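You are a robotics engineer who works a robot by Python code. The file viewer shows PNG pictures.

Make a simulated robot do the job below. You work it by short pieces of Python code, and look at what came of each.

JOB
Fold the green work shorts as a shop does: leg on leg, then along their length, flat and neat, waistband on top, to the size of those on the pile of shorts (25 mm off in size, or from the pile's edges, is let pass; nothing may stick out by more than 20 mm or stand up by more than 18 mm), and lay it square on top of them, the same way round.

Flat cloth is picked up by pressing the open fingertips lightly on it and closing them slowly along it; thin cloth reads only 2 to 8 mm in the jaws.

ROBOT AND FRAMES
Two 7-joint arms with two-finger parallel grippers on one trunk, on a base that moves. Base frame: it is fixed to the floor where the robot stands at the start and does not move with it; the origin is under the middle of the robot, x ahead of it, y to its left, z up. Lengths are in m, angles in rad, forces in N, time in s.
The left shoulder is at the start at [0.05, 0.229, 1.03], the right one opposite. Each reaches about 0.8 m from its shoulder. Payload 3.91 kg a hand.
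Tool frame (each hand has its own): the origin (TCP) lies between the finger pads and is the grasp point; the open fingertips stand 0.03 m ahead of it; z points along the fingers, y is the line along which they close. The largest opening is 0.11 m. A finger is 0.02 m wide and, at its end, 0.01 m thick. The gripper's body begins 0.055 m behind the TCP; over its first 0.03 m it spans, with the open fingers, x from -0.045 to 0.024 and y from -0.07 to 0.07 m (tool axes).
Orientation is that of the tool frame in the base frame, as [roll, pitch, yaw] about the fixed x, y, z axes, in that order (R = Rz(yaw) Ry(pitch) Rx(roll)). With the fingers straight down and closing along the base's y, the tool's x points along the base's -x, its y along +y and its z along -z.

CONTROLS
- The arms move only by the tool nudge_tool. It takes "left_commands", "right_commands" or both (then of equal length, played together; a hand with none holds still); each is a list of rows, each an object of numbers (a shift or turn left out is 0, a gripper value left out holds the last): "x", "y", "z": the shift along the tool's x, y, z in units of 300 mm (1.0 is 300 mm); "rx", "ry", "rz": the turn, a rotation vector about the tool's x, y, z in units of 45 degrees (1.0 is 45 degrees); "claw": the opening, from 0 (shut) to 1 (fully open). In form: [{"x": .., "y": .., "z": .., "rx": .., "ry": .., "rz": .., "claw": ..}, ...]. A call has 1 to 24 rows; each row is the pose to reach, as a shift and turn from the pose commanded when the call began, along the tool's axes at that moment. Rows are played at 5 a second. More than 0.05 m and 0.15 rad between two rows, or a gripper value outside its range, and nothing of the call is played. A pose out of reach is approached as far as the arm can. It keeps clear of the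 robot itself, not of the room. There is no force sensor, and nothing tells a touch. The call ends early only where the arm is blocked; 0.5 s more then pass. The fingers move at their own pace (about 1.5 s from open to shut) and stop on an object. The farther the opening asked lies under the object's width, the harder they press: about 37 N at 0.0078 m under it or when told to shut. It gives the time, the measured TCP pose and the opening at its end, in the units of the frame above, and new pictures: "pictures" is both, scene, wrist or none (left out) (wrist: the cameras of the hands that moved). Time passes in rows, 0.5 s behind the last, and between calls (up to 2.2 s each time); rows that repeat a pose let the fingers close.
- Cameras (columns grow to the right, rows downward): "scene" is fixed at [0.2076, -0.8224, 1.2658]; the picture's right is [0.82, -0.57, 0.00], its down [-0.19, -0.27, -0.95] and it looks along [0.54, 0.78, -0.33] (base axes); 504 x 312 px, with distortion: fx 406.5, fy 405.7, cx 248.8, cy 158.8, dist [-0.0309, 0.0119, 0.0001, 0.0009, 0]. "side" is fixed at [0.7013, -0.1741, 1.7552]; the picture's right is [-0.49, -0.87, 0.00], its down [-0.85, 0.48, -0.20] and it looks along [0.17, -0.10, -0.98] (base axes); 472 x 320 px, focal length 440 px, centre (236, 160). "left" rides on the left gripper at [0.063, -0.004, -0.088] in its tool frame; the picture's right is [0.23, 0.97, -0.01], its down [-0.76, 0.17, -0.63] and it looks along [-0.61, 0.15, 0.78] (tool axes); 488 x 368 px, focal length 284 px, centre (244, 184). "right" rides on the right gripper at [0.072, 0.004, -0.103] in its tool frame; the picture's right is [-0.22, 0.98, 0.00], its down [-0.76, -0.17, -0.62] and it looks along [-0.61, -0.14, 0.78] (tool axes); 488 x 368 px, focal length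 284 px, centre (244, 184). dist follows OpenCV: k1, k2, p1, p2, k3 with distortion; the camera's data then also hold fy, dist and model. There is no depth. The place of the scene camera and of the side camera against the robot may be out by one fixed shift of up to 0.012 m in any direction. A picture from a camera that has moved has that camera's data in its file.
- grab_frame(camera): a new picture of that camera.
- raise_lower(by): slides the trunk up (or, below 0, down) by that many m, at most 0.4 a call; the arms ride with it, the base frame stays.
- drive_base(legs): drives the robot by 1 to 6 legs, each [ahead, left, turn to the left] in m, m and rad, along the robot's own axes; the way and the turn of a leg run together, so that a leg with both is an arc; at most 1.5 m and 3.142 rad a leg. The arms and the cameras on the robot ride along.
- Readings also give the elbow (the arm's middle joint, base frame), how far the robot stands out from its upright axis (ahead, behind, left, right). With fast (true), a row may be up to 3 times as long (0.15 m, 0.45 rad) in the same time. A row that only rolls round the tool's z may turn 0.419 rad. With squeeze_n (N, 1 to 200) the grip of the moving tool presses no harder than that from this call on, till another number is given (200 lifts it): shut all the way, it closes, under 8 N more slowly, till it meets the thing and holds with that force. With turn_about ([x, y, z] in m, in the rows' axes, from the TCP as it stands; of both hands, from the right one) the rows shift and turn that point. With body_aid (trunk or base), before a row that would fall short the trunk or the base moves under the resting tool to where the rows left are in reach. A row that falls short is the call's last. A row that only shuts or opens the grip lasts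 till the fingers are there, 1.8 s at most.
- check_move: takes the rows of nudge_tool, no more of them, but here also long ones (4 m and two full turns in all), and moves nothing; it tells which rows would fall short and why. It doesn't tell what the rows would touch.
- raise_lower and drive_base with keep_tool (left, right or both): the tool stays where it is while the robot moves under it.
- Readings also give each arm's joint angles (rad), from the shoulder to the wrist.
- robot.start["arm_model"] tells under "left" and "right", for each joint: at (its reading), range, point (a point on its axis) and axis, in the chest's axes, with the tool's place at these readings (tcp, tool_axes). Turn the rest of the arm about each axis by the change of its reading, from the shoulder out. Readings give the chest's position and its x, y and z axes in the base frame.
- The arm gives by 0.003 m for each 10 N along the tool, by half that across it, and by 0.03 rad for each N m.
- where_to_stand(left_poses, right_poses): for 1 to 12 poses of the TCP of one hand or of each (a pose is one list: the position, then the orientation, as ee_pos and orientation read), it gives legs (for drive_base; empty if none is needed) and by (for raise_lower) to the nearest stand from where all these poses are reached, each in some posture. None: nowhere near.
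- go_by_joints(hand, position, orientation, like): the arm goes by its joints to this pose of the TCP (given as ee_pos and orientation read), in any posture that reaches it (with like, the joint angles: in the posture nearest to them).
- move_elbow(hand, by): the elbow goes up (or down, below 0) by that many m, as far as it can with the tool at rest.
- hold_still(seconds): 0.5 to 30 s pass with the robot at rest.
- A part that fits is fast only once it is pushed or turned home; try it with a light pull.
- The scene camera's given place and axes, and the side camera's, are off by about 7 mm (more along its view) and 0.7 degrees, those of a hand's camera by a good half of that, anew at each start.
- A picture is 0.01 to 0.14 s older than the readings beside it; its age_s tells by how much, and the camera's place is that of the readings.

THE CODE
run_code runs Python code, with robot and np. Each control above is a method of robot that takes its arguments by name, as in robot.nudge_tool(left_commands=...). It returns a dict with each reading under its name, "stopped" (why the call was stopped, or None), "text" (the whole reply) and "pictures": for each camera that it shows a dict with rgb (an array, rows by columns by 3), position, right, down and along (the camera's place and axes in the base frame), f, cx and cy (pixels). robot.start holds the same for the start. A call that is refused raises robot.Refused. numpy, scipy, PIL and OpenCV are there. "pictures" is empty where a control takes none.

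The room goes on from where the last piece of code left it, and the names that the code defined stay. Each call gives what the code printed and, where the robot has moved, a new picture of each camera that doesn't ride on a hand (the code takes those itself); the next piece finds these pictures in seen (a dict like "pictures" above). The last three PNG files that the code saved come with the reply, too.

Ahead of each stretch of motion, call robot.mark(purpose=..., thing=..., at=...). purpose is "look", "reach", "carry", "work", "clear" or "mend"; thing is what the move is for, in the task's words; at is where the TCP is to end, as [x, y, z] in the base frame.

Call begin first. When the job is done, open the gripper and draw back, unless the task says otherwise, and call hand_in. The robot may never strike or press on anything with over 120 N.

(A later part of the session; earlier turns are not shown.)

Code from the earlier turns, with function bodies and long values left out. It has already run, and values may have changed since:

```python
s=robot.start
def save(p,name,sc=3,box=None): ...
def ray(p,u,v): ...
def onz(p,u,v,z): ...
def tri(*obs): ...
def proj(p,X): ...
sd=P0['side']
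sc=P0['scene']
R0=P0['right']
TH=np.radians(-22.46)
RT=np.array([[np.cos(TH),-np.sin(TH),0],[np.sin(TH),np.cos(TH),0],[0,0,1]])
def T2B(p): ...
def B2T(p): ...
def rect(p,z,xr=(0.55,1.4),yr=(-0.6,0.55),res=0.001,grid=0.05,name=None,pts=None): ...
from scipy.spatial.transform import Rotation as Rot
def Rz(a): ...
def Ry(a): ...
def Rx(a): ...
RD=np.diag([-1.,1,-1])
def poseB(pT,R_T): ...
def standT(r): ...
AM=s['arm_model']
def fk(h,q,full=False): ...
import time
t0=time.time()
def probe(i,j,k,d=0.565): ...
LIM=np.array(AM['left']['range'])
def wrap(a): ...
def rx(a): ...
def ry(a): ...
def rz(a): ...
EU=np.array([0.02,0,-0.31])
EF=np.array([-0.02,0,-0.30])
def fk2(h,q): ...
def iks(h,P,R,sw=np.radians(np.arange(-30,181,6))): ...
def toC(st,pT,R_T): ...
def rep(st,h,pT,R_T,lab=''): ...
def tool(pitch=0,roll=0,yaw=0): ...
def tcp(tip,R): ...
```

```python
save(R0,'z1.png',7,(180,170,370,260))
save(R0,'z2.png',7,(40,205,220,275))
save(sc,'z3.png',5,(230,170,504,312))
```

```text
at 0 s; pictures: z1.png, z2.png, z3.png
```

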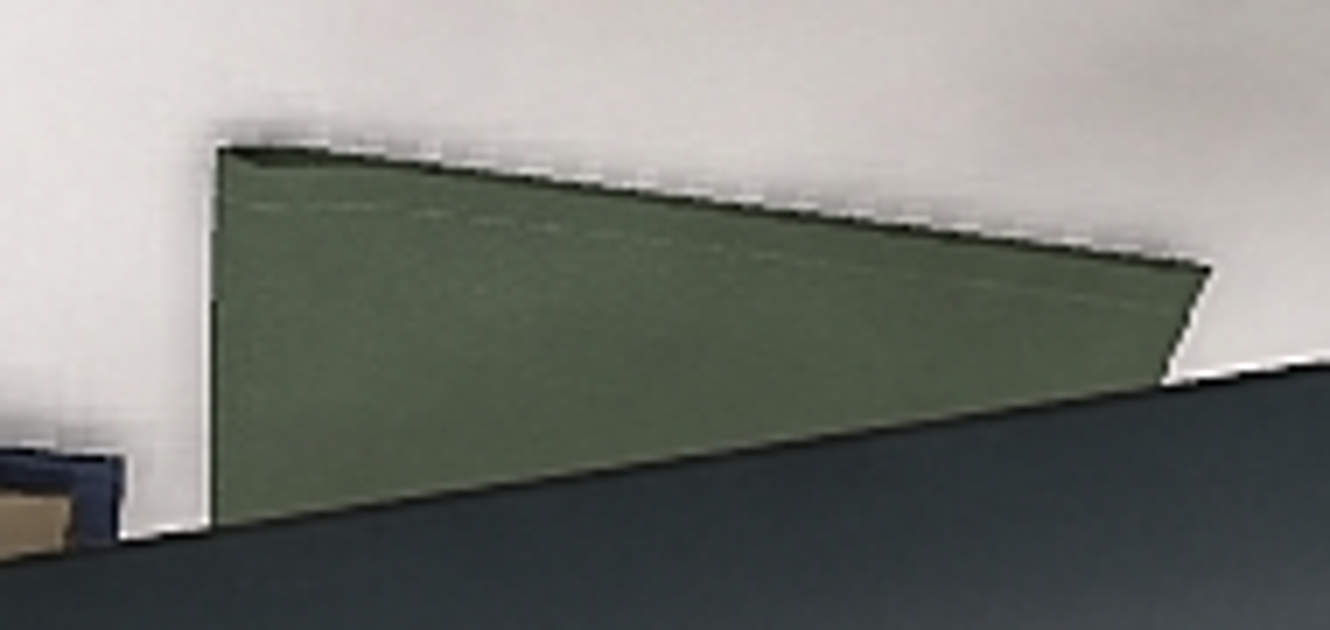

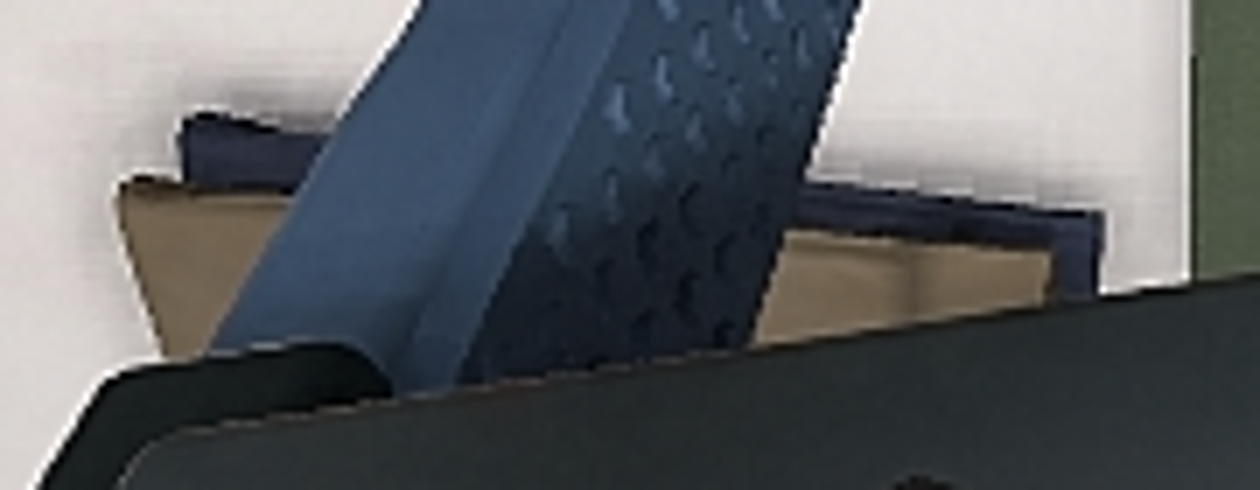

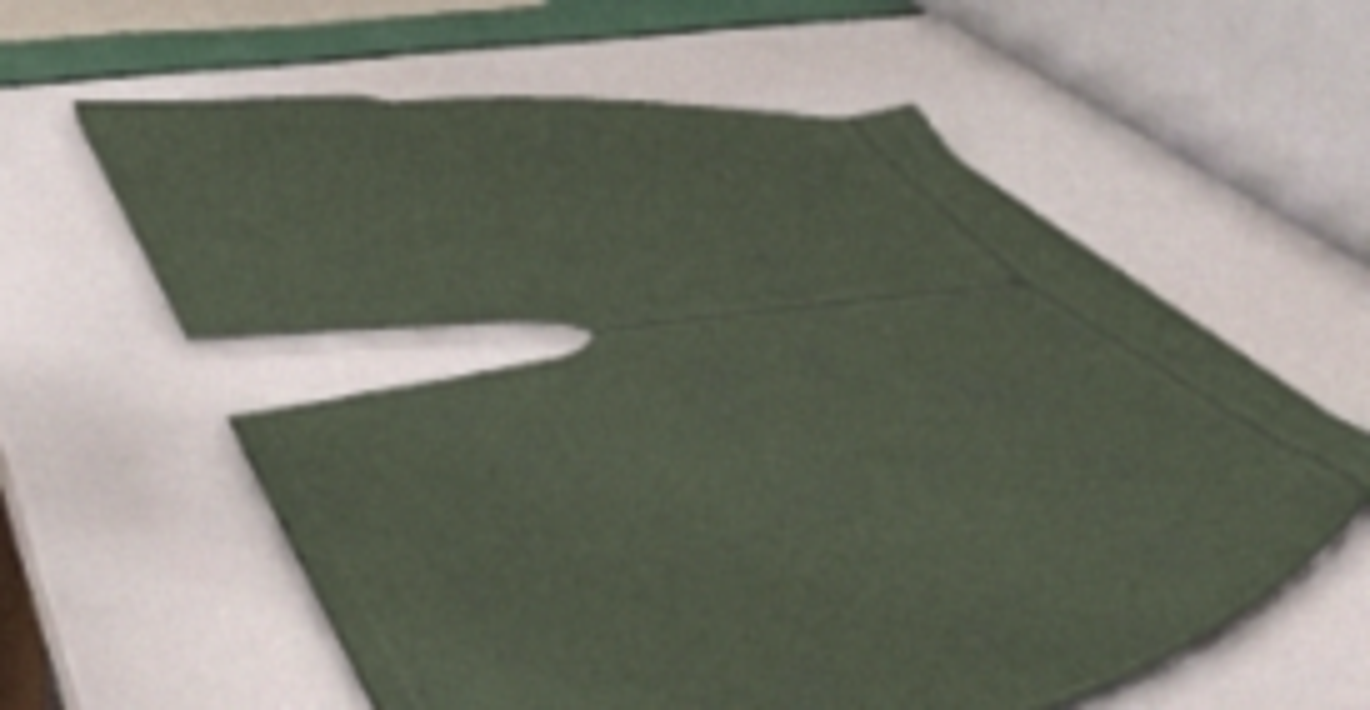

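```python
def segd(p1,q1,p2,q2,n=8):
    t=np.linspace(0,1,n)[:,None];A=p1+(q1-p1)*t;B=p2+(q2-p2)*t
    return np.linalg.norm(A[:,None]-B[None],axis=2).min()
def boxd(p,q,n=8):
    A=p+(q-p)*np.linspace(0,1,n)[:,None]
    d=np.maximum(np.abs(A-np.array([0,0,-0.25]))-np.array([0.1,0.14,0.33]),0)
    return np.linalg.norm(d,axis=1).min()
def xmax(h): h=np.radians(abs(h));return 0.625-0.12*np.cos(h)-0.16*np.sin(h)-0.005
SW=np.radians(np.arange(0,170,12))
def score(st,pl,Rl,pr,Rr,wb=(0,1)):
    PL,RL=toC(st,pl,Rl);PR,RR=toC(st,pr,Rr)
    dl,ol=iks('left',PL,RL,SW);dr,orr=iks('right',PR,RR,SW)
    ol=[o for o in ol if o[1]==wb[0] and o[4][2]+st[3]>0.9];orr=[o for o in orr if o[1]==wb[1] and o[4][2]+st[3]>0.9]
    if not ol or not orr: return None
    a=max(ol,key=lambda o:o[3]);b=max(orr,key=lambda o:o[3])
    SL=np.array([0.05,0.229,0]);SR=np.array([0.05,-0.229,0])
    cl=min(segd(*x,*y) for x in [(a[4],a[5]),(a[5],PL)] for y in [(SR,b[4]),(b[4],b[5]),(b[5],PR)])
    cb=min(boxd(a[4],a[5]),boxd(a[5],PL),boxd(b[4],b[5]))
    return dict(dl=round(dl,3),dr=round(dr,3),ml=round(a[3],2),mr=round(b[3],2),cl=round(cl,3),cb=round(cb,3))
for roll in (20,35,50):
  res=[]
  for h in (25,35,45,55):
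    for ya in np.arange(-0.55,-0.2,0.05):
      for pl_ in (0,15,30):
        for pr_ in (20,30,40):
          st=(xmax(h),ya,h,1.03);Rl=tool(pl_,roll);Rr=tool(pr_,roll)
          r=score(st,tcp([0.75,-0.195,0.79],Rl),Rl,tcp([1.195,-0.075,0.79],Rr),Rr)
          if r:
            v=min((0.603-r['dl'])/0.03,(0.603-r['dr'])/0.03,r['ml']/0.15,r['mr']/0.15,(r['cl']-0.12)/0.06,(r['cb']-0.07)/0.05)
            res.append((round(v,2),h,round(ya,2),pl_,pr_,r))
  res.sort(key=lambda x:-x[0]);print('roll',roll)
  for x in res[:7]:print(x[:5],{k:float(v) for k,v in x[5].items()})
```

```text
roll 20
(np.float64(1.42), 55, np.float64(-0.4), 30, 40) {'dl': 0.385, 'dr': 0.556, 'ml': 0.31, 'mr': 0.64, 'cl': 0.227, 'cb': 0.141}
(np.float64(1.2), 55, np.float64(-0.4), 15, 40) {'dl': 0.436, 'dr': 0.556, 'ml': 0.18, 'mr': 0.64, 'cl': 0.199, 'cb': 0.165}
(np.float64(1.08), 45, np.float64(-0.35), 15, 40) {'dl': 0.416, 'dr': 0.56, 'ml': 0.21, 'mr': 0.65, 'cl': 0.185, 'cb': 0.15}
(np.float64(1.03), 55, np.float64(-0.4), 15, 30) {'dl': 0.436, 'dr': 0.572, 'ml': 0.18, 'mr': 0.9, 'cl': 0.197, 'cb': 0.165}
(np.float64(1.03), 55, np.float64(-0.4), 30, 30) {'dl': 0.385, 'dr': 0.572, 'ml': 0.31, 'mr': 0.9, 'cl': 0.225, 'cb': 0.141}
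(np.float64(0.96), 45, np.float64(-0.35), 30, 40) {'dl': 0.366, 'dr': 0.56, 'ml': 0.28, 'mr': 0.65, 'cl': 0.211, 'cb': 0.118}
(np.float64(0.83), 45, np.float64(-0.35), 15, 30) {'dl': 0.416, 'dr': 0.578, 'ml': 0.21, 'mr': 0.89, 'cl': 0.181, 'cb': 0.15}
roll 35
(np.float64(1.23), 55, np.float64(-0.45), 30, 40) {'dl': 0.389, 'dr': 0.566, 'ml': 0.29, 'mr': 0.66, 'cl': 0.233, 'cb': 0.145}
(np.float64(1.07), 55, np.float64(-0.45), 15, 40) {'dl': 0.439, 'dr': 0.566, 'ml': 0.16, 'mr': 0.66, 'cl': 0.198, 'cb': 0.166}
(np.float64(1.05), 45, np.float64(-0.4), 15, 40) {'dl': 0.419, 'dr': 0.57, 'ml': 0.16, 'mr': 0.66, 'cl': 0.183, 'cb': 0.15}
(np.float64(1.04), 45, np.float64(-0.4), 30, 40) {'dl': 0.369, 'dr': 0.57, 'ml': 0.24, 'mr': 0.66, 'cl': 0.217, 'cb': 0.122}
(np.float64(0.8), 55, np.float64(-0.45), 15, 30) {'dl': 0.439, 'dr': 0.579, 'ml': 0.16, 'mr': 0.92, 'cl': 0.198, 'cb': 0.166}
(np.float64(0.8), 55, np.float64(-0.45), 30, 30) {'dl': 0.389, 'dr': 0.579, 'ml': 0.29, 'mr': 0.92, 'cl': 0.233, 'cb': 0.145}
(np.float64(0.77), 35, np.float64(-0.35), 15, 40) {'dl': 0.404, 'dr': 0.573, 'ml': 0.16, 'mr': 0.66, 'cl': 0.166, 'cb': 0.135}
roll 50
(np.float64(0.9), 55, np.float64(-0.45), 30, 30) {'dl': 0.402, 'dr': 0.563, 'ml': 0.18, 'mr': 0.89, 'cl': 0.223, 'cb': 0.115}
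(np.float64(0.9), 55, np.float64(-0.45), 30, 40) {'dl': 0.402, 'dr': 0.552, 'ml': 0.18, 'mr': 0.31, 'cl': 0.223, 'cb': 0.115}
(np.float64(0.67), 55, np.float64(-0.45), 30, 20) {'dl': 0.402, 'dr': 0.583, 'ml': 0.18, 'mr': 0.8, 'cl': 0.215, 'cb': 0.115}
(np.float64(0.63), 55, np.float64(-0.5), 15, 40) {'dl': 0.445, 'dr': 0.584, 'ml': 0.15, 'mr': 0.5, 'cl': 0.201, 'cb': 0.173}
(np.float64(0.63), 55, np.float64(-0.5), 30, 40) {'dl': 0.397, 'dr': 0.584, 'ml': 0.28, 'mr': 0.5, 'cl': 0.244, 'cb': 0.156}
(np.float64(0.53), 45, np.float64(-0.45), 15, 40) {'dl': 0.424, 'dr': 0.587, 'ml': 0.13, 'mr': 0.58, 'cl': 0.185, 'cb': 0.157}
(np.float64(0.53), 45, np.float64(-0.45), 30, 40) {'dl': 0.375, 'dr': 0.587, 'ml': 0.19, 'mr': 0.58, 'cl': 0.227, 'cb': 0.131}
at 0 s; pictures: none, as the robot has not moved
```

```python
def val(r): return -9 if r is None else min((0.603-r['dl'])/0.03,(0.603-r['dr'])/0.03,r['ml']/0.15,r['mr']/0.15,(r['cl']-0.12)/0.06,(r['cb']-0.07)/0.05)
res=[]
t0=time.time()
for h in (15,25,35,45):
  for ya in np.arange(-0.75,-0.39,0.05):
    for pl_,pr_ in ((0,20),(0,30),(20,20),(20,30),(30,30),(20,40),(35,40)):
      for zc in (1.1,):
        st=(xmax(h),ya,h,zc);vs=[]
        for y,z,roll in ((-0.25,1.08,30),(-0.52,0.825,40)):
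            Rl=tool(pl_,roll);Rr=tool(pr_,roll)
            r=score(st,tcp([0.885,y,z],Rl),Rl,tcp([1.125,y,z],Rr),Rr);vs.append(r)
            if r is None:break
        v=min(val(r) for r in vs)
        if v>-9:res.append((round(float(v),2),h,round(float(ya),2),pl_,pr_,zc,vs))
res.sort(key=lambda x:-x[0])
for x in res[:12]:print(x[:6],[{k:float(v) for k,v in r.items()} for r in x[6]])
print(time.time()-t0)
```

```text
(-0.07, 15, -0.55, 20, 40, 1.1) [{'dl': 0.394, 'dr': 0.605, 'ml': 0.4, 'mr': 0.08, 'cl': 0.129, 'cb': 0.23}, {'dl': 0.505, 'dr': 0.457, 'ml': 0.04, 'mr': 0.34, 'cl': 0.135, 'cb': 0.212}]
(-0.07, 15, -0.55, 35, 40, 1.1) [{'dl': 0.337, 'dr': 0.605, 'ml': 0.54, 'mr': 0.08, 'cl': 0.163, 'cb': 0.229}, {'dl': 0.464, 'dr': 0.457, 'ml': 0.06, 'mr': 0.34, 'cl': 0.175, 'cb': 0.165}]
1.1803059577941895
at 0 s; pictures: none, as the robot has not moved
```

```python
S=dict(s)
def upd(r):
    global S
    S={**S,**r};return r
def curst():
    c=B2T(S['chest position']);ax=np.array(S['chest axes'])[0]
    return (c[0],c[1],np.degrees(np.arctan2(ax[1],ax[0])-TH),c[2])
def leg_to(x,y,hd,st=None):
    st=st or curst();t=np.radians(hd-st[2]);d=Rz(st[2]).T@np.array([x-st[0],y-st[1],0])
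    if abs(t)<1e-4: return [float(d[0]),float(d[1]),0.]
    M=np.array([[np.sin(t),-(1-np.cos(t))],[1-np.cos(t),np.sin(t)]])/t
    a,l=np.linalg.solve(M,d[:2]);return [float(a),float(l),float(t)]
def poseT(h):
    return B2T(S[h+'_ee_pos']),RT.T@Rot.from_euler('xyz',S[h+'_orientation']).as_matrix()
def tipT(h):
    p,R=poseT(h);return p+0.03*R[:,2]
def show():
    print('t',S['time'],'stopped',S['stopped'],'stand',np.round(curst(),3))
    for h in ('left','right'):
        p,R=poseT(h);e=Rot.from_matrix(R@RD.T).as_euler('XYZ',degrees=True)
        print(h,'tip',tipT(h),'roll,pitch,yaw',np.round([e[0],-e[1],e[2]],1),'w',S[h+'_width'],'q',S[h+'_joint angles'],'elb',B2T(S[h+'_elbow']))
show()
lg=leg_to(0.40,0.10,55);print(lg)
robot.mark(purpose='reach',thing='green work shorts, left hem corner and waistband corner',at=list(map(float,T2B([0.75,0.405,0.805]))))
r=upd(robot.drive_base(legs=[lg]));print(r['text']);show()
```

```text
t 0.0 stopped None stand [-0.   -0.   22.46  1.03]
left tip [0.4085 0.2547 1.0332] roll,pitch,yaw [-0.2 -0.5 22.7] w 0.1099 q [1.866, 0.326, -1.274, 1.333, 1.78, -2.012, 1.101] elb [0.1913 0.4144 1.1231]
right tip [ 0.443  -0.1828  1.0672] roll,pitch,yaw [-0.1  0.  22.1] w 0.1099 q [-0.08, 2.189, 0.552, 1.838, -0.848, 1.766, -2.59] elb [ 0.2578 -0.4086  1.216 ]
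[0.37988312196813656, -0.17464387867904355, 0.5679301385989548]
time: 2.7
left_ee_pos: [0.7735, 0.2673, 1.0638]
left_orientation: [3.142, -0.009, -2.558]
left_width: 0.1099
left_joint angles: [1.866, 0.326, -1.274, 1.333, 1.78, -2.012, 1.101]
left_elbow: [0.531, 0.3841, 1.1231]
right_ee_pos: [0.8888, -0.1561, 1.0973]
right_orientation: [-3.138, 0.0, -2.569]
right_width: 0.1099
right_joint angles: [-0.08, 2.189, 0.552, 1.838, -0.848, 1.766, -2.592]
right_elbow: [0.7491, -0.4118, 1.216]
trunk travel left (down, up): [-0.25, 0.253]
robot x, y, heading: [0.4191, -0.0597, 0.576]
stands out: [0.52, 0.3, 0.38, 0.55]
chest position: [0.4197, -0.0593, 1.0299]
chest axes: [[0.8369, 0.5474, 0.0006], [-0.5474, 0.8369, 0.0], [-0.0005, -0.0003, 1.0]]
t 2.7 stopped None stand [ 0.411  0.106 55.648  1.03 ]
left tip [0.6126 0.5423 1.0338] roll,pitch,yaw [-0.4 -0.3 55.9] w 0.1099 q [1.866, 0.326, -1.274, 1.333, 1.78, -2.012, 1.101] elb [0.344  0.5578 1.1231]
right tip [0.8811 0.1952 1.0673] roll,pitch,yaw [-0.1  0.2 55.3] w 0.1099 q [-0.08, 2.189, 0.552, 1.838, -0.848, 1.766, -2.592] elb [ 0.8496 -0.0944  1.216 ]
at 3 s; pictures: scene, side
```

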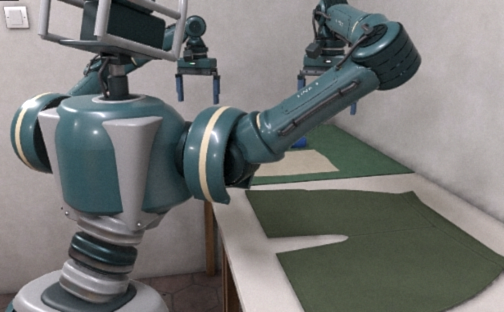

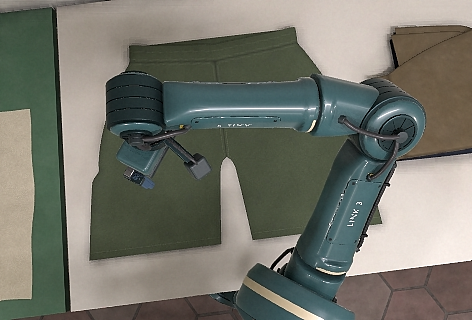

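```python
from scipy.spatial.transform import Slerp
CMD={}
def sync():
    for h in ('left','right'): CMD[h]=poseT(h)
def mkrows(h,path):
    p0,R0_=CMD[h];rows=[]
    for tip,R,w in path:
        d=R0_.T@(tcp(tip,R)-p0)/0.3;rv=Rot.from_matrix(R0_.T@R).as_rotvec()/(np.pi/4)
        row=dict(x=d[0],y=d[1],z=d[2],rx=rv[0],ry=rv[1],rz=rv[2])
        if w is not None: row['claw']=min(1,max(0,w/0.11))
        rows.append({k:float(v) for k,v in row.items()})
    return rows
def ctip(h): p,R=CMD[h];return p+0.03*R[:,2]
def ease(n,k=0.6):
    t=np.arange(1,n+1)/n;return (1-k)*t+k*(3*t*t-2*t**3)
def line(h,tip,R,n,w=None,w0=None,via=None,k=0.6):
    a=ctip(h);sl=Slerp([0,1],Rot.from_matrix([CMD[h][1],R]));tip=np.array(tip,float);out=[]
    for t in ease(n,k):
        p=a+(tip-a)*t if via is None else (1-t)**2*a+2*t*(1-t)*np.array(via)+t*t*tip
        out.append((p,sl(min(t,1)).as_matrix(),None if w is None else (w if w0 is None else w0+(w-w0)*t)))
    return out
def args(L,R):
    a={}
    if L: a['left_commands']=mkrows('left',L)
    if R: a['right_commands']=mkrows('right',R)
    return a
def chk(L=None,R=None):
    r=robot.check_move(**args(L,R));print(r['text']);return r
PIC=[]
def go(L=None,R=None,pictures='wrist',**kw):
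    a=args(L,R)
    if pictures: a['pictures']=pictures
    r=upd(robot.nudge_tool(**a,**kw))
    for h,P in (('left',L),('right',R)):
        if P: CMD[h]=(tcp(P[-1][0],P[-1][1]),P[-1][1])
    show()
    for h in ('left','right'): print(h,'meas-cmd mm',np.round((tipT(h)-ctip(h))*1000,1))
    extra=[l for l in r['text'].split('\n') if not l.startswith(('time','left_','right_','trunk t','robot x','stands','chest'))]
    if extra: print(extra)
    PIC.append(r['pictures']);return r
sync()
RL=tool(15);RR=tool(15)
L=line('left',[0.735,0.398,0.885],RL,10,w=0.042,w0=0.11,via=[0.70,0.42,1.0])
R=line('right',[1.17,0.277,0.885],RR,10,w=0.042,w0=0.11,via=[1.1,0.26,1.03])
chk(L,R)
```

```text
every row is in reach
at 3 s; pictures: scene, side
```

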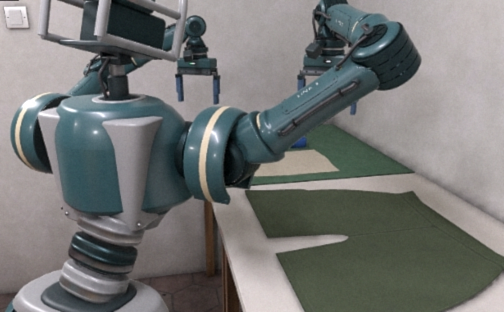

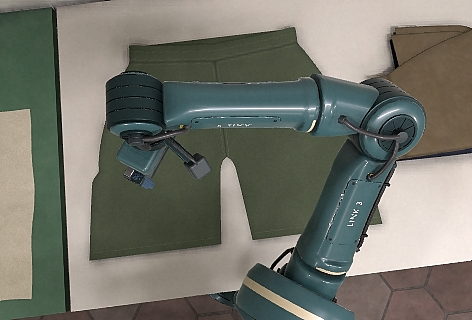

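```python
L=line('left',[0.735,0.398,0.885],RL,12,w=0.042,w0=0.11,via=[0.70,0.42,1.0])
R=line('right',[1.17,0.277,0.885],RR,12,w=0.042,w0=0.11,via=[1.1,0.26,1.03])
r=go(L,R)
A1=r['pictures']
save(A1['left'],'l.png',2.5);save(A1['right'],'r.png',2.5)
```

```text
t 5.6 stopped None stand [ 0.411  0.106 55.661  1.03 ]
left tip [0.7352 0.3981 0.884 ] roll,pitch,yaw [-0.  14.9  0.1] w 0.0416 q [1.717, 0.106, -1.524, 1.618, 1.583, -1.403, 0.557] elb [0.413  0.5375 1.0771]
right tip [1.1709 0.2774 0.8847] roll,pitch,yaw [ 0.1 14.9 -0.3] w 0.0416 q [-0.925, 2.393, 0.414, 1.004, -1.011, 1.161, -2.218] elb [0.9089 0.0652 1.1559]
left meas-cmd mm [ 0.2  0.1 -1. ]
right meas-cmd mm [ 0.9  0.4 -0.3]
["left joints allow a turn about the tool's z of: [3.491, -2.443]", "right joints allow a turn about the tool's z of: [5.236, -0.698]"]
at 6 s; pictures: scene, side, l.png, r.png
```

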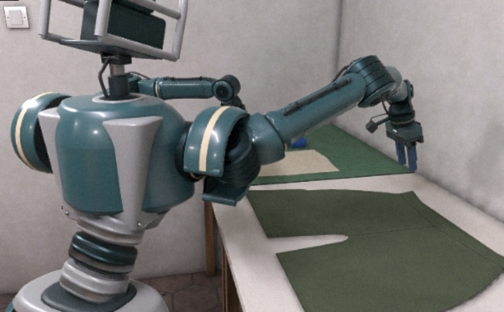

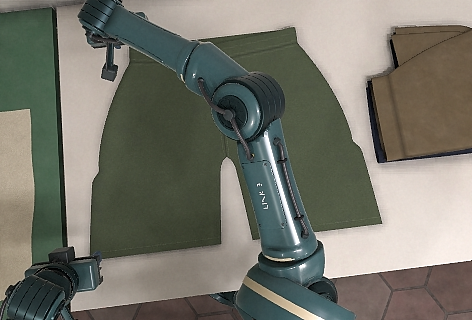

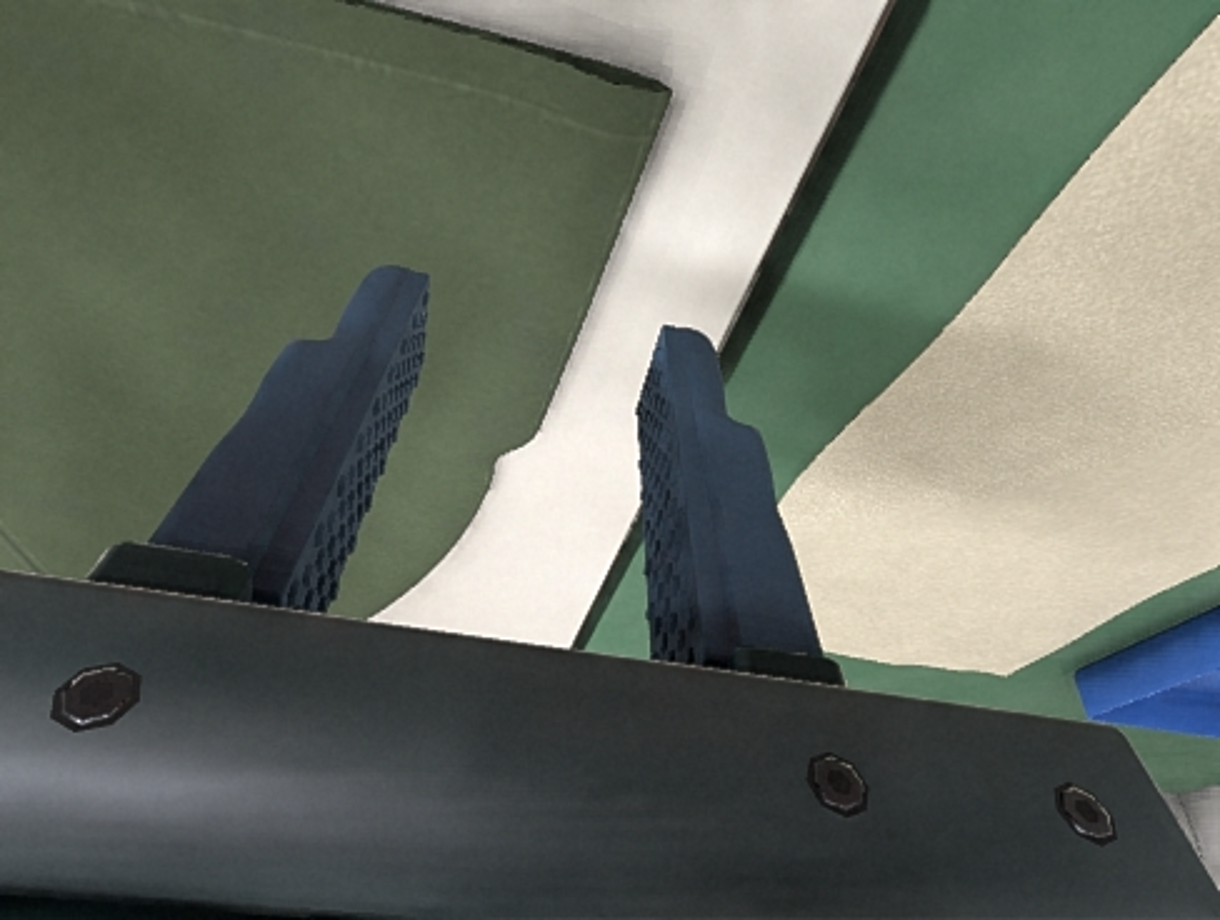

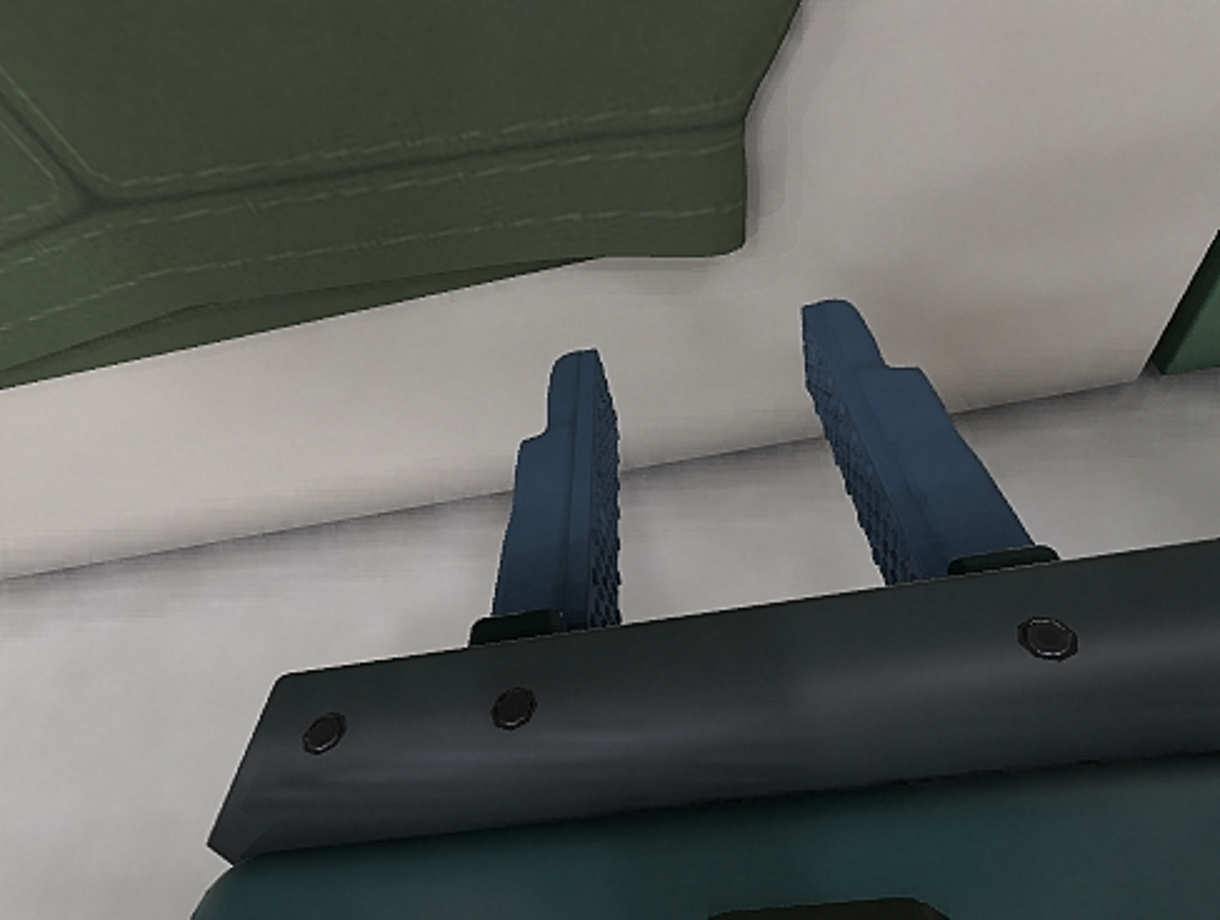

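```python
def rep2(st,h,tip,R_T,wb,lab=''):
    d,o=iks(h,*toC(st,tcp(tip,R_T),R_T),sw=np.radians(np.arange(-30,200,4)));t=''
    for br in (0,1):
        oo=[x for x in o if x[1]==wb and (x[2][1]>np.pi/2)==br]
        if oo:
            b=max(oo,key=lambda x:x[3]);t+=' | br%d sw %d..%d best %d m%.2f q%s'%(br,min(x[0] for x in oo),max(x[0] for x in oo),b[0],b[3],np.round(b[2],1))
    print(lab,h[0],'d=%.3f'%d,t)
st=curst()
rep2(st,'right',[1.192,0.277,0.774],tool(15),1,'pinch')
rep2(st,'right',[1.192,0.23,0.87],tool(15,10),1,'lift')
for ya in (-0.3,-0.35,-0.4,-0.45):
  for pt in (20,30,40):
    rep2((0.415,ya,55,1.03),'right',[1.192,-0.075,0.79],tool(pt,45),1,f'end {ya} {pt}')
for ya in (-0.35,-0.4,-0.45,-0.5):
  for pt in (20,30):
    rep2((0.415,ya,55,1.03),'left',[0.745,-0.195,0.79],tool(pt,45),0,f'end {ya} {pt}')
def px(p,u,v,sc_,z): return B2T(onz(p,(u+0.5)/sc_-0.5,(v+0.5)/sc_-0.5,z))
for z in (0.77,0.775,0.78):
    print(z,'hem corner',px(A1['left'],671,91,2.5,z),'notch',px(A1['left'],497,458,2.5,z),px(A1['left'],537,436,2.5,z),'waist corner',px(A1['right'],745,246,2.5,z),px(A1['right'],745,118,2.5,z))
X,e=tri((A1['left'],671/2.5,91/2.5),(sd,269/3,780/3),(sc,735/3,572/3));print(B2T(X),e)
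X,e=tri((A1['right'],745/2.5,246/2.5),(sd,388/3,137/3),(sc,1240/3,573/3));print(B2T(X),e)
for h in ('left','right'):
    p,R=poseT(h);w=S[h+'_width']
    print(h,[np.round(proj(A1[h],T2B(p+R@np.array([a,b*w/2,0.03])))*2.5+0.75) for a in (0.01,-0.01) for b in (-1,1)])
```

```text
pinch r d=0.570  | br0 sw -29..134 best 102 m0.75 q[ 1.6  0.9 -1.8  0.9 -1.6  1.3 -2.2]
lift r d=0.538  | br0 sw -22..114 best 94 m0.69 q[ 1.9  1.2 -1.9  1.1 -1.6  1.3 -2.2] | br1 sw 102..170 best 130 m0.36 q[-0.8  2.2  0.3  1.1 -1.   1.  -2.3]
end -0.3 20 r d=0.523  | br0 sw -18..126 best 86 m0.87 q[ 1.   1.2 -1.1  1.2 -1.6  0.6 -2.1] | br1 sw 130..178 best 158 m0.12 q[-1.   2.4  0.   1.2  0.9  0.3  2.6]
end -0.3 30 r d=0.497  | br0 sw -10..122 best 98 m0.86 q[ 1.3  1.2 -1.6  1.4 -2.   0.4 -1.5] | br1 sw 126..170 best 158 m0.16 q[-1.   2.4 -0.   1.4  2.   0.2  1.6]
end -0.3 40 r d=0.478  | br0 sw 6..122 best 82 m0.32 q[ 0.8  1.2 -0.9  1.5 -2.5  0.7 -1.3] | br1 sw 130..166 best 166 m0.04 q[-1.   2.5 -0.1  1.5  2.8  0.4  0.9]
end -0.35 20 r d=0.541  | br0 sw -18..130 best 86 m0.92 q[ 1.2  1.1 -1.3  1.1 -1.6  0.6 -2.1] | br1 sw 154..170 best 166 m0.02 q[-1.1  2.5 -0.   1.1  1.   0.4  2.7]
end -0.35 30 r d=0.517  | br0 sw -6..130 best 98 m0.84 q[ 1.4  1.1 -1.6  1.3 -2.   0.5 -1.5] | br1 sw 142..166 best 158 m0.05 q[-1.1  2.5  0.1  1.3  2.1  0.1  1.6]
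end -0.35 40 r d=0.501  | br0 sw 18..130 best 94 m0.31 q[ 1.3  1.1 -1.5  1.4 -2.5  0.6 -1.1]
end -0.4 20 r d=0.563  | br0 sw -14..134 best 86 m0.91 q[ 1.3  0.9 -1.4  0.9 -1.6  0.6 -2.1]
end -0.4 30 r d=0.541  | br0 sw 2..134 best 98 m0.88 q[ 1.4  0.9 -1.7  1.1 -2.   0.5 -1.5]
end -0.4 40 r d=0.527  | br0 sw 29..134 best 110 m0.37 q[ 1.6  0.9 -2.   1.2 -2.5  0.5 -0.8]
end -0.45 20 r d=0.589  | br0 sw -10..142 best 82 m0.82 q[ 1.3  0.7 -1.3  0.7 -1.5  0.6 -2.2]
end -0.45 30 r d=0.569  | br0 sw 6..138 best 94 m0.93 q[ 1.4  0.8 -1.6  0.9 -1.9  0.5 -1.6]
end -0.45 40 r d=0.557  | br0 sw 34..138 best 114 m0.50 q[ 1.6  0.7 -2.   1.  -2.4  0.5 -0.9]
end -0.35 20 l d=0.455 
end -0.35 30 l d=0.422  | br0 sw 18..29 best 26 m0.02 q[ 0.5 -0.4 -1.5  1.8 -0.5 -2.   0.1]
end -0.4 20 l d=0.439  | br0 sw 82..90 best 86 m0.02 q[ 1.4 -0.4 -1.8  1.7  0.7 -2.   0.9]
end -0.4 30 l d=0.406  | br0 sw 2..110 best 86 m0.10 q[ 1.3 -0.3 -1.8  1.8  0.5 -1.9  0.9]
end -0.45 20 l d=0.429  | br0 sw 10..122 best 94 m0.13 q[ 1.5 -0.3 -1.8  1.7  0.7 -1.8  0.9]
end -0.45 30 l d=0.397  | br0 sw -6..130 best 94 m0.22 q[ 1.5 -0.2 -1.8  1.9  0.6 -1.8  0.9]
end -0.5 20 l d=0.424  | br0 sw 2..138 best 98 m0.25 q[ 1.5 -0.2 -1.8  1.7  0.7 -1.7  0.8]
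end -0.5 30 l d=0.393  | br0 sw -10..146 best 98 m0.34 q[ 1.5 -0.1 -1.9  1.9  0.6 -1.6  0.9]
0.77 hem corner [0.7368 0.4257 0.77  ] notch [0.9318 0.3936 0.77  ] [0.9084 0.4105 0.77  ] waist corner [1.2321 0.3055 0.77  ] [1.1812 0.3093 0.77  ]
0.775 hem corner [0.7345 0.425  0.775 ] notch [0.9248 0.3937 0.775 ] [0.902  0.4102 0.775 ] waist corner [1.2282 0.305  0.775 ] [1.1784 0.3087 0.775 ]
0.78 hem corner [0.7321 0.4244 0.78  ] notch [0.9179 0.3937 0.78  ] [0.8955 0.4099 0.78  ] waist corner [1.2243 0.3044 0.78  ] [1.1756 0.308  0.78  ]
[0.7324 0.4245 0.7769] [0.0013, 0.006, 0.0051]
[1.2214 0.3027 0.78  ] [0.0032, 0.0066, 0.0048]
left [array([421., 273.]), array([651., 321.]), array([414., 369.]), array([625., 409.])]
right [array([589., 342.]), array([776., 304.]), array([609., 414.]), array([783., 381.])]
at 6 s; pictures: none, as the robot has not moved
```

```python
q0=np.array(S['right_joint angles'])
def c2T(st,P): return Rz(st[2])@P+np.array([st[0],st[1],st[3]])
def jpath(h,qa,qb,st,n=11,pr=True):
    out=[]
    for t in np.linspace(0,1,n):
        P,R,_,E,W=fk2(h,qa+(qb-qa)*t);tip=c2T(st,P+0.03*R[:,2]);out.append(tip)
        if pr:print(round(t,1),tip,'W',c2T(st,W),'E',c2T(st,E))
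    return np.array(out)
for tgt in ([1.17,0.277,0.885],[1.19,0.277,0.83]):
  d,o=iks('right',*toC(st,tcp(tgt,RR),RR),sw=np.radians(np.arange(40,140,15)))
  for x in o:
    if x[1]==1 and x[2][1]<np.pi/2:
        pp=jpath('right',q0,x[2],st,21,False)
        a=pp[0];b=pp[-1];dev=np.linalg.norm(pp-(a+(b-a)*np.linspace(0,1,21)[:,None]),axis=1).max()
        print(tgt,round(x[0]),np.round(x[2],2),'dev',round(dev,3),'min',pp.min(0),'max',pp.max(0))
R=line('right',[1.192,0.277,0.773],RR,6)
chk(None,R)
```

```text
[1.17, 0.277, 0.885] 40 [ 1.21  0.77 -0.46  1.01 -2.54  1.89 -2.37] dev 0.341 min [ 1.17   -0.0594  0.7787] max [1.2418 0.2774 0.9555]
[1.17, 0.277, 0.885] 55 [ 1.31  0.87 -0.77  1.01 -2.28  1.8  -2.27] dev 0.341 min [ 1.17   -0.0595  0.7764] max [1.2397 0.2774 0.9559]
[1.17, 0.277, 0.885] 70 [ 1.48  0.94 -1.13  1.01 -2.04  1.7  -2.19] dev 0.346 min [ 1.17   -0.0647  0.7679] max [1.2389 0.2774 0.957 ]
[1.17, 0.277, 0.885] 85 [ 1.69  0.97 -1.53  1.01 -1.81  1.58 -2.15] dev 0.354 min [ 1.17   -0.0721  0.7497] max [1.2392 0.2774 0.9564]
[1.17, 0.277, 0.885] 100 [ 1.9   0.95 -1.94  1.01 -1.58  1.45 -2.13] dev 0.36 min [ 1.1558 -0.0792  0.7234] max [1.24   0.2774 0.9537]
[1.17, 0.277, 0.885] 115 [ 2.08  0.89 -2.31  1.01 -1.35  1.32 -2.15] dev 0.366 min [ 1.1347 -0.0814  0.6928] max [1.2395 0.2774 0.9481]
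[1.19, 0.277, 0.83] 40 [ 1.14  0.74 -0.44  0.9  -2.57  1.74 -2.41] dev 0.357 min [ 1.1705 -0.075   0.7455] max [1.2533 0.2774 0.9551]
[1.19, 0.277, 0.83] 55 [ 1.23  0.84 -0.74  0.9  -2.32  1.67 -2.32] dev 0.356 min [ 1.1705 -0.0745  0.742 ] max [1.2505 0.2774 0.954 ]
[1.19, 0.277, 0.83] 70 [ 1.36  0.9  -1.08  0.9  -2.08  1.58 -2.25] dev 0.36 min [ 1.1705 -0.0794  0.7332] max [1.249  0.2774 0.9536]
[1.19, 0.277, 0.83] 85 [ 1.54  0.94 -1.46  0.9  -1.85  1.47 -2.21] dev 0.367 min [ 1.1705 -0.0867  0.7175] max [1.2479 0.2774 0.952 ]
[1.19, 0.277, 0.83] 100 [ 1.73  0.93 -1.85  0.9  -1.62  1.36 -2.19] dev 0.374 min [ 1.1705 -0.0921  0.6952] max [1.2472 0.2774 0.9496]
[1.19, 0.277, 0.83] 115 [ 1.89  0.88 -2.21  0.9  -1.38  1.24 -2.2 ] dev 0.379 min [ 1.1504 -0.0972  0.6654] max [1.2464 0.2774 0.9446]
[1.19, 0.277, 0.83] 130 [ 2.01  0.8  -2.53  0.9  -1.13  1.13 -2.24] dev 0.384 min [ 1.1241 -0.0965  0.6343] max [1.2441 0.2774 0.936 ]
every row is in reach
at 6 s; pictures: scene, side
```

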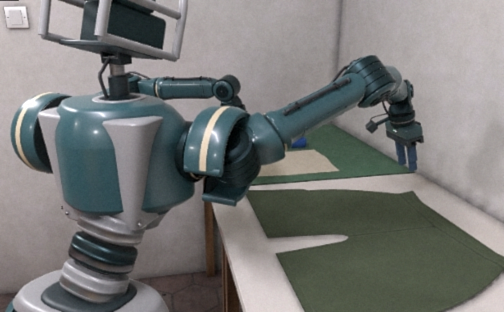

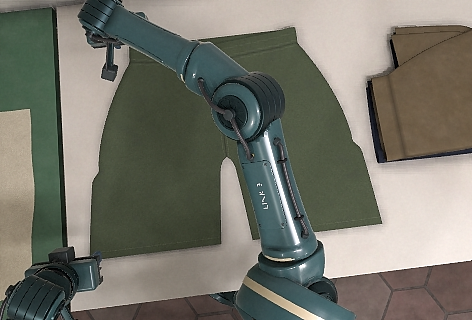

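```python
from scipy.optimize import minimize
tgt=[1.185,0.277,0.85]
d,o=iks('right',*toC(st,tcp(tgt,RR),RR),sw=np.radians([85]))
qe=[x[2] for x in o if x[1]==1 and x[2][1]<np.pi/2][0];print(qe)
def cost(qm):
    pp=np.vstack([jpath('right',q0,qm,st,9,False),jpath('right',qm,qe,st,9,False)])
    R=fk2('right',qm)[1]
    return np.linalg.norm(np.diff(pp,axis=0),axis=1).sum()+30*np.sum(np.maximum(0,np.r_[np.full(9,0.883),np.linspace(0.9,0.85,9)]-pp[:,2]))+30*np.sum(np.maximum(0,pp[:,0]-1.2))+0.08*np.sum((qm-(q0+qe)/2)**2)+0.3*np.linalg.norm(Rz(st[2])@R-RR)**2
res=minimize(cost,(q0+qe)/2+np.array([0,0,0.2,0.4,0,0,0]),method='Powell');qm=res.x;print(qm,res.fun)
jpath('right',q0,qm,st,7);jpath('right',qm,qe,st,7)
```

```text
[ 1.5927  0.9482 -1.4852  0.9292 -1.8352  1.5082 -2.1939]
[ 0.9723  1.3877 -0.088   1.6282 -1.8574  2.1026 -2.2127] 0.8326304151455212
0.0 [1.1705 0.2774 0.8843] W [1.114  0.2771 1.097 ] E [0.9091 0.0651 1.1558]
0.2 [1.1829 0.1845 0.9575] W [1.1219 0.1887 1.1689] E [ 0.8998 -0.0138  1.1786]
0.3 [1.172  0.1084 0.991 ] W [1.115  0.1097 1.2035] E [ 0.8878 -0.084   1.1679]
0.5 [1.1512 0.0635 0.9977] W [1.1009 0.0555 1.2117] E [ 0.8807 -0.1328  1.1313]
0.7 [1.1294 0.0535 0.9974] W [1.0825 0.0325 1.2113] E [ 0.883  -0.1522  1.0828]
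0.8 [1.109  0.0714 1.0085] W [1.0575 0.0363 1.2195] E [ 0.8953 -0.1409  1.0387]
1.0 [1.0866 0.1035 1.043 ] W [1.0194 0.0541 1.2466] E [ 0.9136 -0.1045  1.0141]
0.0 [1.0866 0.1035 1.043 ] W [1.0194 0.0541 1.2466] E [ 0.9136 -0.1045  1.0141]
0.2 [1.1054 0.1472 0.9994] W [1.0583 0.0961 1.2081] E [ 0.9221 -0.0809  1.0069]
0.3 [1.1189 0.1886 0.9569] W [1.0859 0.1408 1.1691] E [ 0.9293 -0.0557  1.004 ]
0.5 [1.1299 0.2245 0.9177] W [1.1037 0.1843 1.1324] E [ 0.9346 -0.0296  1.0057]
0.7 [1.1423 0.2521 0.8843] W [1.1145 0.2231 1.1007] E [ 0.938  -0.0035  1.0118]
0.8 [1.1597 0.2698 0.8603] W [1.1216 0.2545 1.0765] E [0.9392 0.0217 1.0221]
1.0 [1.185 0.277 0.85 ] W [1.1281 0.277  1.0625] E [0.9381 0.0454 1.0364]
at 6 s; pictures: none, as the robot has not moved
```

```python
bd=[(lo+0.15,hi-0.15) for lo,hi in LIM];bd[5]=(-1.8,1.75)
res=minimize(cost,np.clip(qm,[b[0] for b in bd],[b[1] for b in bd]),method='SLSQP',bounds=bd);qm=res.x;print(qm,res.fun)
jpath('right',q0,qm,st,5);jpath('right',qm,qe,st,5)
def gobyq(h,q):
    st=curst();P,R,*_=fk2(h,q);pb=poseB(c2T(st,P),Rz(st[2])@R)
    r=upd(robot.go_by_joints(hand=h,position=pb[:3],orientation=pb[3:],like=list(map(float,q))));CMD[h]=poseT(h);show();return r
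robot.mark(purpose='reach',thing='green work shorts, waistband corner',at=list(map(float,T2B(tcp(tgt,RR)))))
try:
    r=gobyq('right',qm)
    if np.abs(np.array(S['right_joint angles'])-qm).max()<0.25:
        r=gobyq('right',qe)
except robot.Refused as e: print('refused',e)
```

```text
[ 1.2245  1.5637 -0.6033  1.656  -1.7136  1.75   -2.1811] 0.8221132508800678
0.0 [1.1705 0.2774 0.8843] W [1.114  0.2771 1.097 ] E [0.9091 0.0651 1.1558]
0.2 [1.1931 0.1333 0.9887] W [1.1193 0.137  1.1959] E [ 0.8853 -0.0517  1.1909]
0.5 [1.1696 0.0469 0.9979] W [1.1013 0.0371 1.2068] E [ 0.8652 -0.1413  1.1532]
0.8 [1.1395 0.0555 0.9843] W [1.0755 0.0203 1.1918] E [ 0.8692 -0.1706  1.0848]
1.0 [1.1081 0.1244 1.0207] W [1.0272 0.0643 1.2163] E [ 0.8949 -0.1413  1.0413]
0.0 [1.1081 0.1244 1.0207] W [1.0272 0.0643 1.2163] E [ 0.8949 -0.1413  1.0413]
0.2 [1.1345 0.171  0.9619] W [1.0775 0.1135 1.1665] E [ 0.9164 -0.0988  1.0274]
0.5 [1.1516 0.2154 0.9089] W [1.1084 0.1704 1.1199] E [ 0.9312 -0.052   1.0222]
0.8 [1.1661 0.2516 0.8689] W [1.1233 0.2269 1.0833] E [ 0.9386 -0.0031  1.0254]
1.0 [1.185 0.277 0.85 ] W [1.1281 0.277  1.0625] E [0.9381 0.0454 1.0364]
t 10.7 stopped None stand [ 0.411  0.106 55.661  1.03 ]
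left tip [0.7351 0.3988 0.8846] roll,pitch,yaw [-0.  14.9  0.2] w 0.0416 q [1.719, 0.106, -1.522, 1.618, 1.585, -1.405, 0.559] elb [0.413  0.5375 1.0771]
right tip [1.1079 0.1241 1.0212] roll,pitch,yaw [17.3 21.6  5.6] w 0.0416 q [1.023, 1.566, -0.4, 1.656, -1.712, 1.747, -2.182] elb [ 0.8941 -0.1422  1.041 ]
t 13.1 stopped None stand [ 0.411  0.106 55.661  1.03 ]
left tip [0.7352 0.3986 0.8845] roll,pitch,yaw [-0.  14.9  0.2] w 0.0416 q [1.719, 0.106, -1.522, 1.618, 1.585, -1.405, 0.559] elb [0.413  0.5375 1.0771]
right tip [1.1852 0.2762 0.8497] roll,pitch,yaw [-0.1 15.  -0. ] w 0.0416 q [1.573, 0.948, -1.445, 0.929, -1.859, 1.518, -2.201] elb [0.9377 0.0459 1.0329]
at 13 s; pictures: scene, side
```

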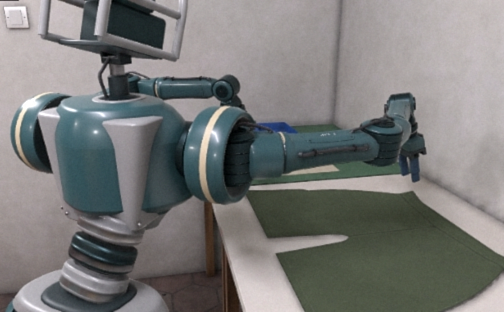

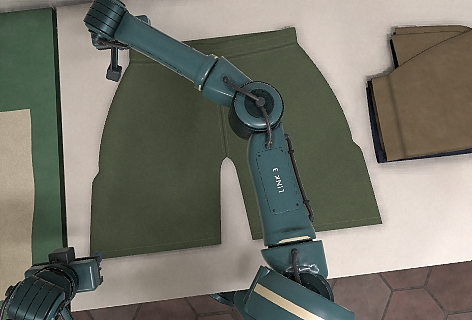

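```python
robot.mark(purpose='reach',thing='green work shorts, left hem corner and waistband corner',at=list(map(float,T2B(tcp([0.748,0.396,0.775],RL)))))
L=line('left',[0.748,0.396,0.802],RL,5,w=0.042)
R=line('right',[1.198,0.275,0.802],RR,5,w=0.042)
r=go(L,R)
A2=r['pictures']
save(A2['left'],'l.png',2.5);save(A2['right'],'r.png',2.5)
```

```text
t 14.7 stopped None stand [ 0.411  0.106 55.661  1.03 ]
left tip [0.7483 0.3966 0.8016] roll,pitch,yaw [ 0.1 14.9  0.2] w 0.0416 q [1.576, 0.068, -1.628, 1.581, 1.436, -1.293, 0.569] elb [0.4254 0.534  1.031 ]
right tip [1.1979 0.2755 0.8017] roll,pitch,yaw [ 0.1 15.   0.1] w 0.0416 q [1.484, 0.916, -1.45, 0.84, -1.85, 1.408, -2.236] elb [0.9371 0.0553 1.015 ]
left meas-cmd mm [ 0.3  0.6 -0.4]
right meas-cmd mm [-0.1  0.5 -0.3]
["left joints allow a turn about the tool's z of: [3.491, -2.443]", "right joints allow a turn about the tool's z of: [5.236, -0.698]"]
at 15 s; pictures: scene, side, l.png, r.png
```

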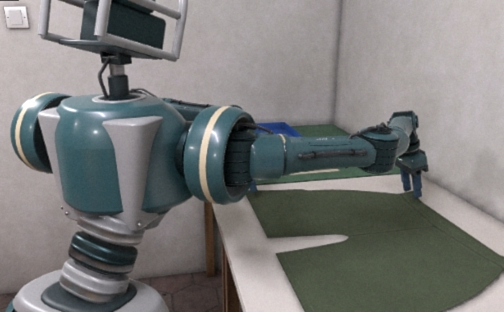

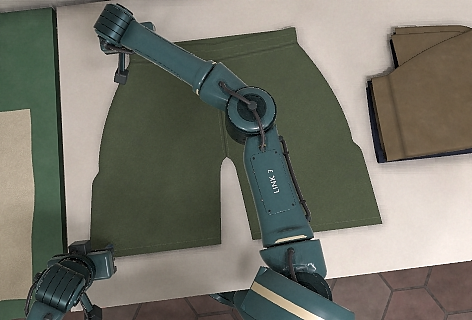

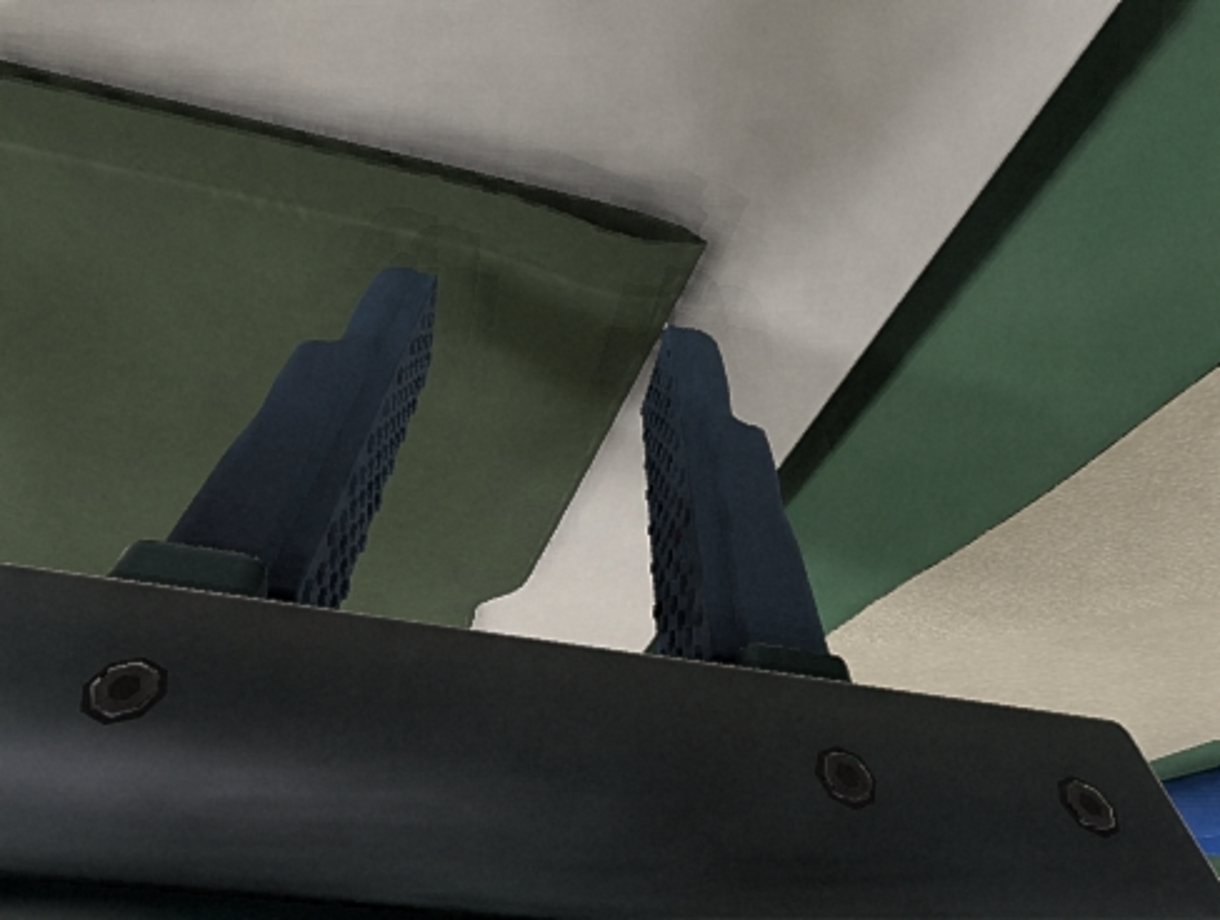

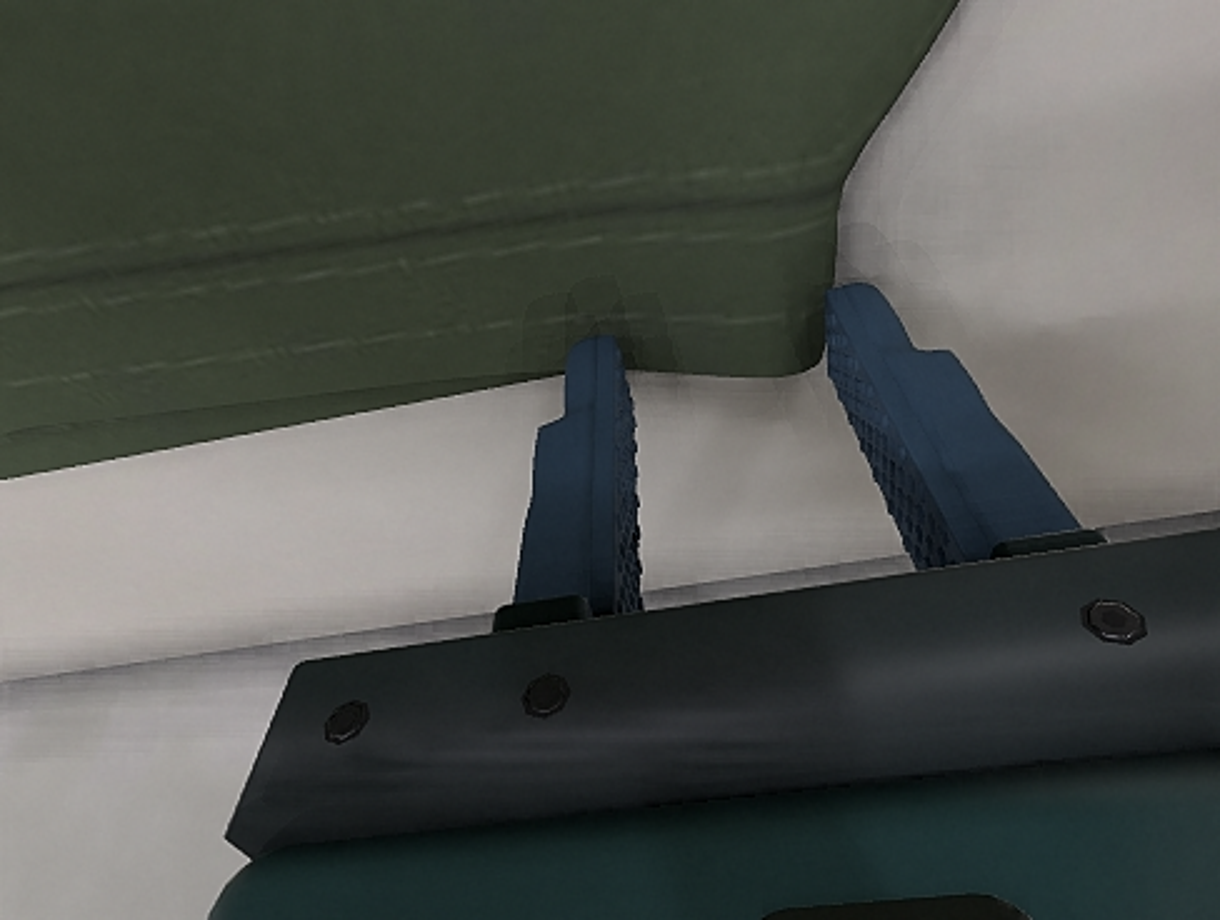

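```python
def grab(c):
    r=robot.grab_frame(camera=c);upd({k:v for k,v in r.items() if k!='pictures'});return r['pictures'][c]
A3={h:grab(h) for h in ('left','right')}
for A in (A1,A2,A3):
    print([(A[h]['age_s'],B2T(A[h]['position'])) for h in ('left','right')])
save(A3['left'],'l.png',2.5);save(A3['right'],'r.png',2.5)
print(S['time'])
```

```text
[(0.101, array([0.6392, 0.397 , 0.9795])), (0.108, array([1.0527, 0.2795, 0.9996]))]
[(0.122, array([0.6516, 0.394 , 0.8979])), (0.097, array([1.0827, 0.273 , 0.9158]))]
[(0.122, array([0.6516, 0.394 , 0.8979])), (0.097, array([1.0827, 0.273 , 0.9158]))]
14.7
at 15 s; pictures: l.png, r.png
```

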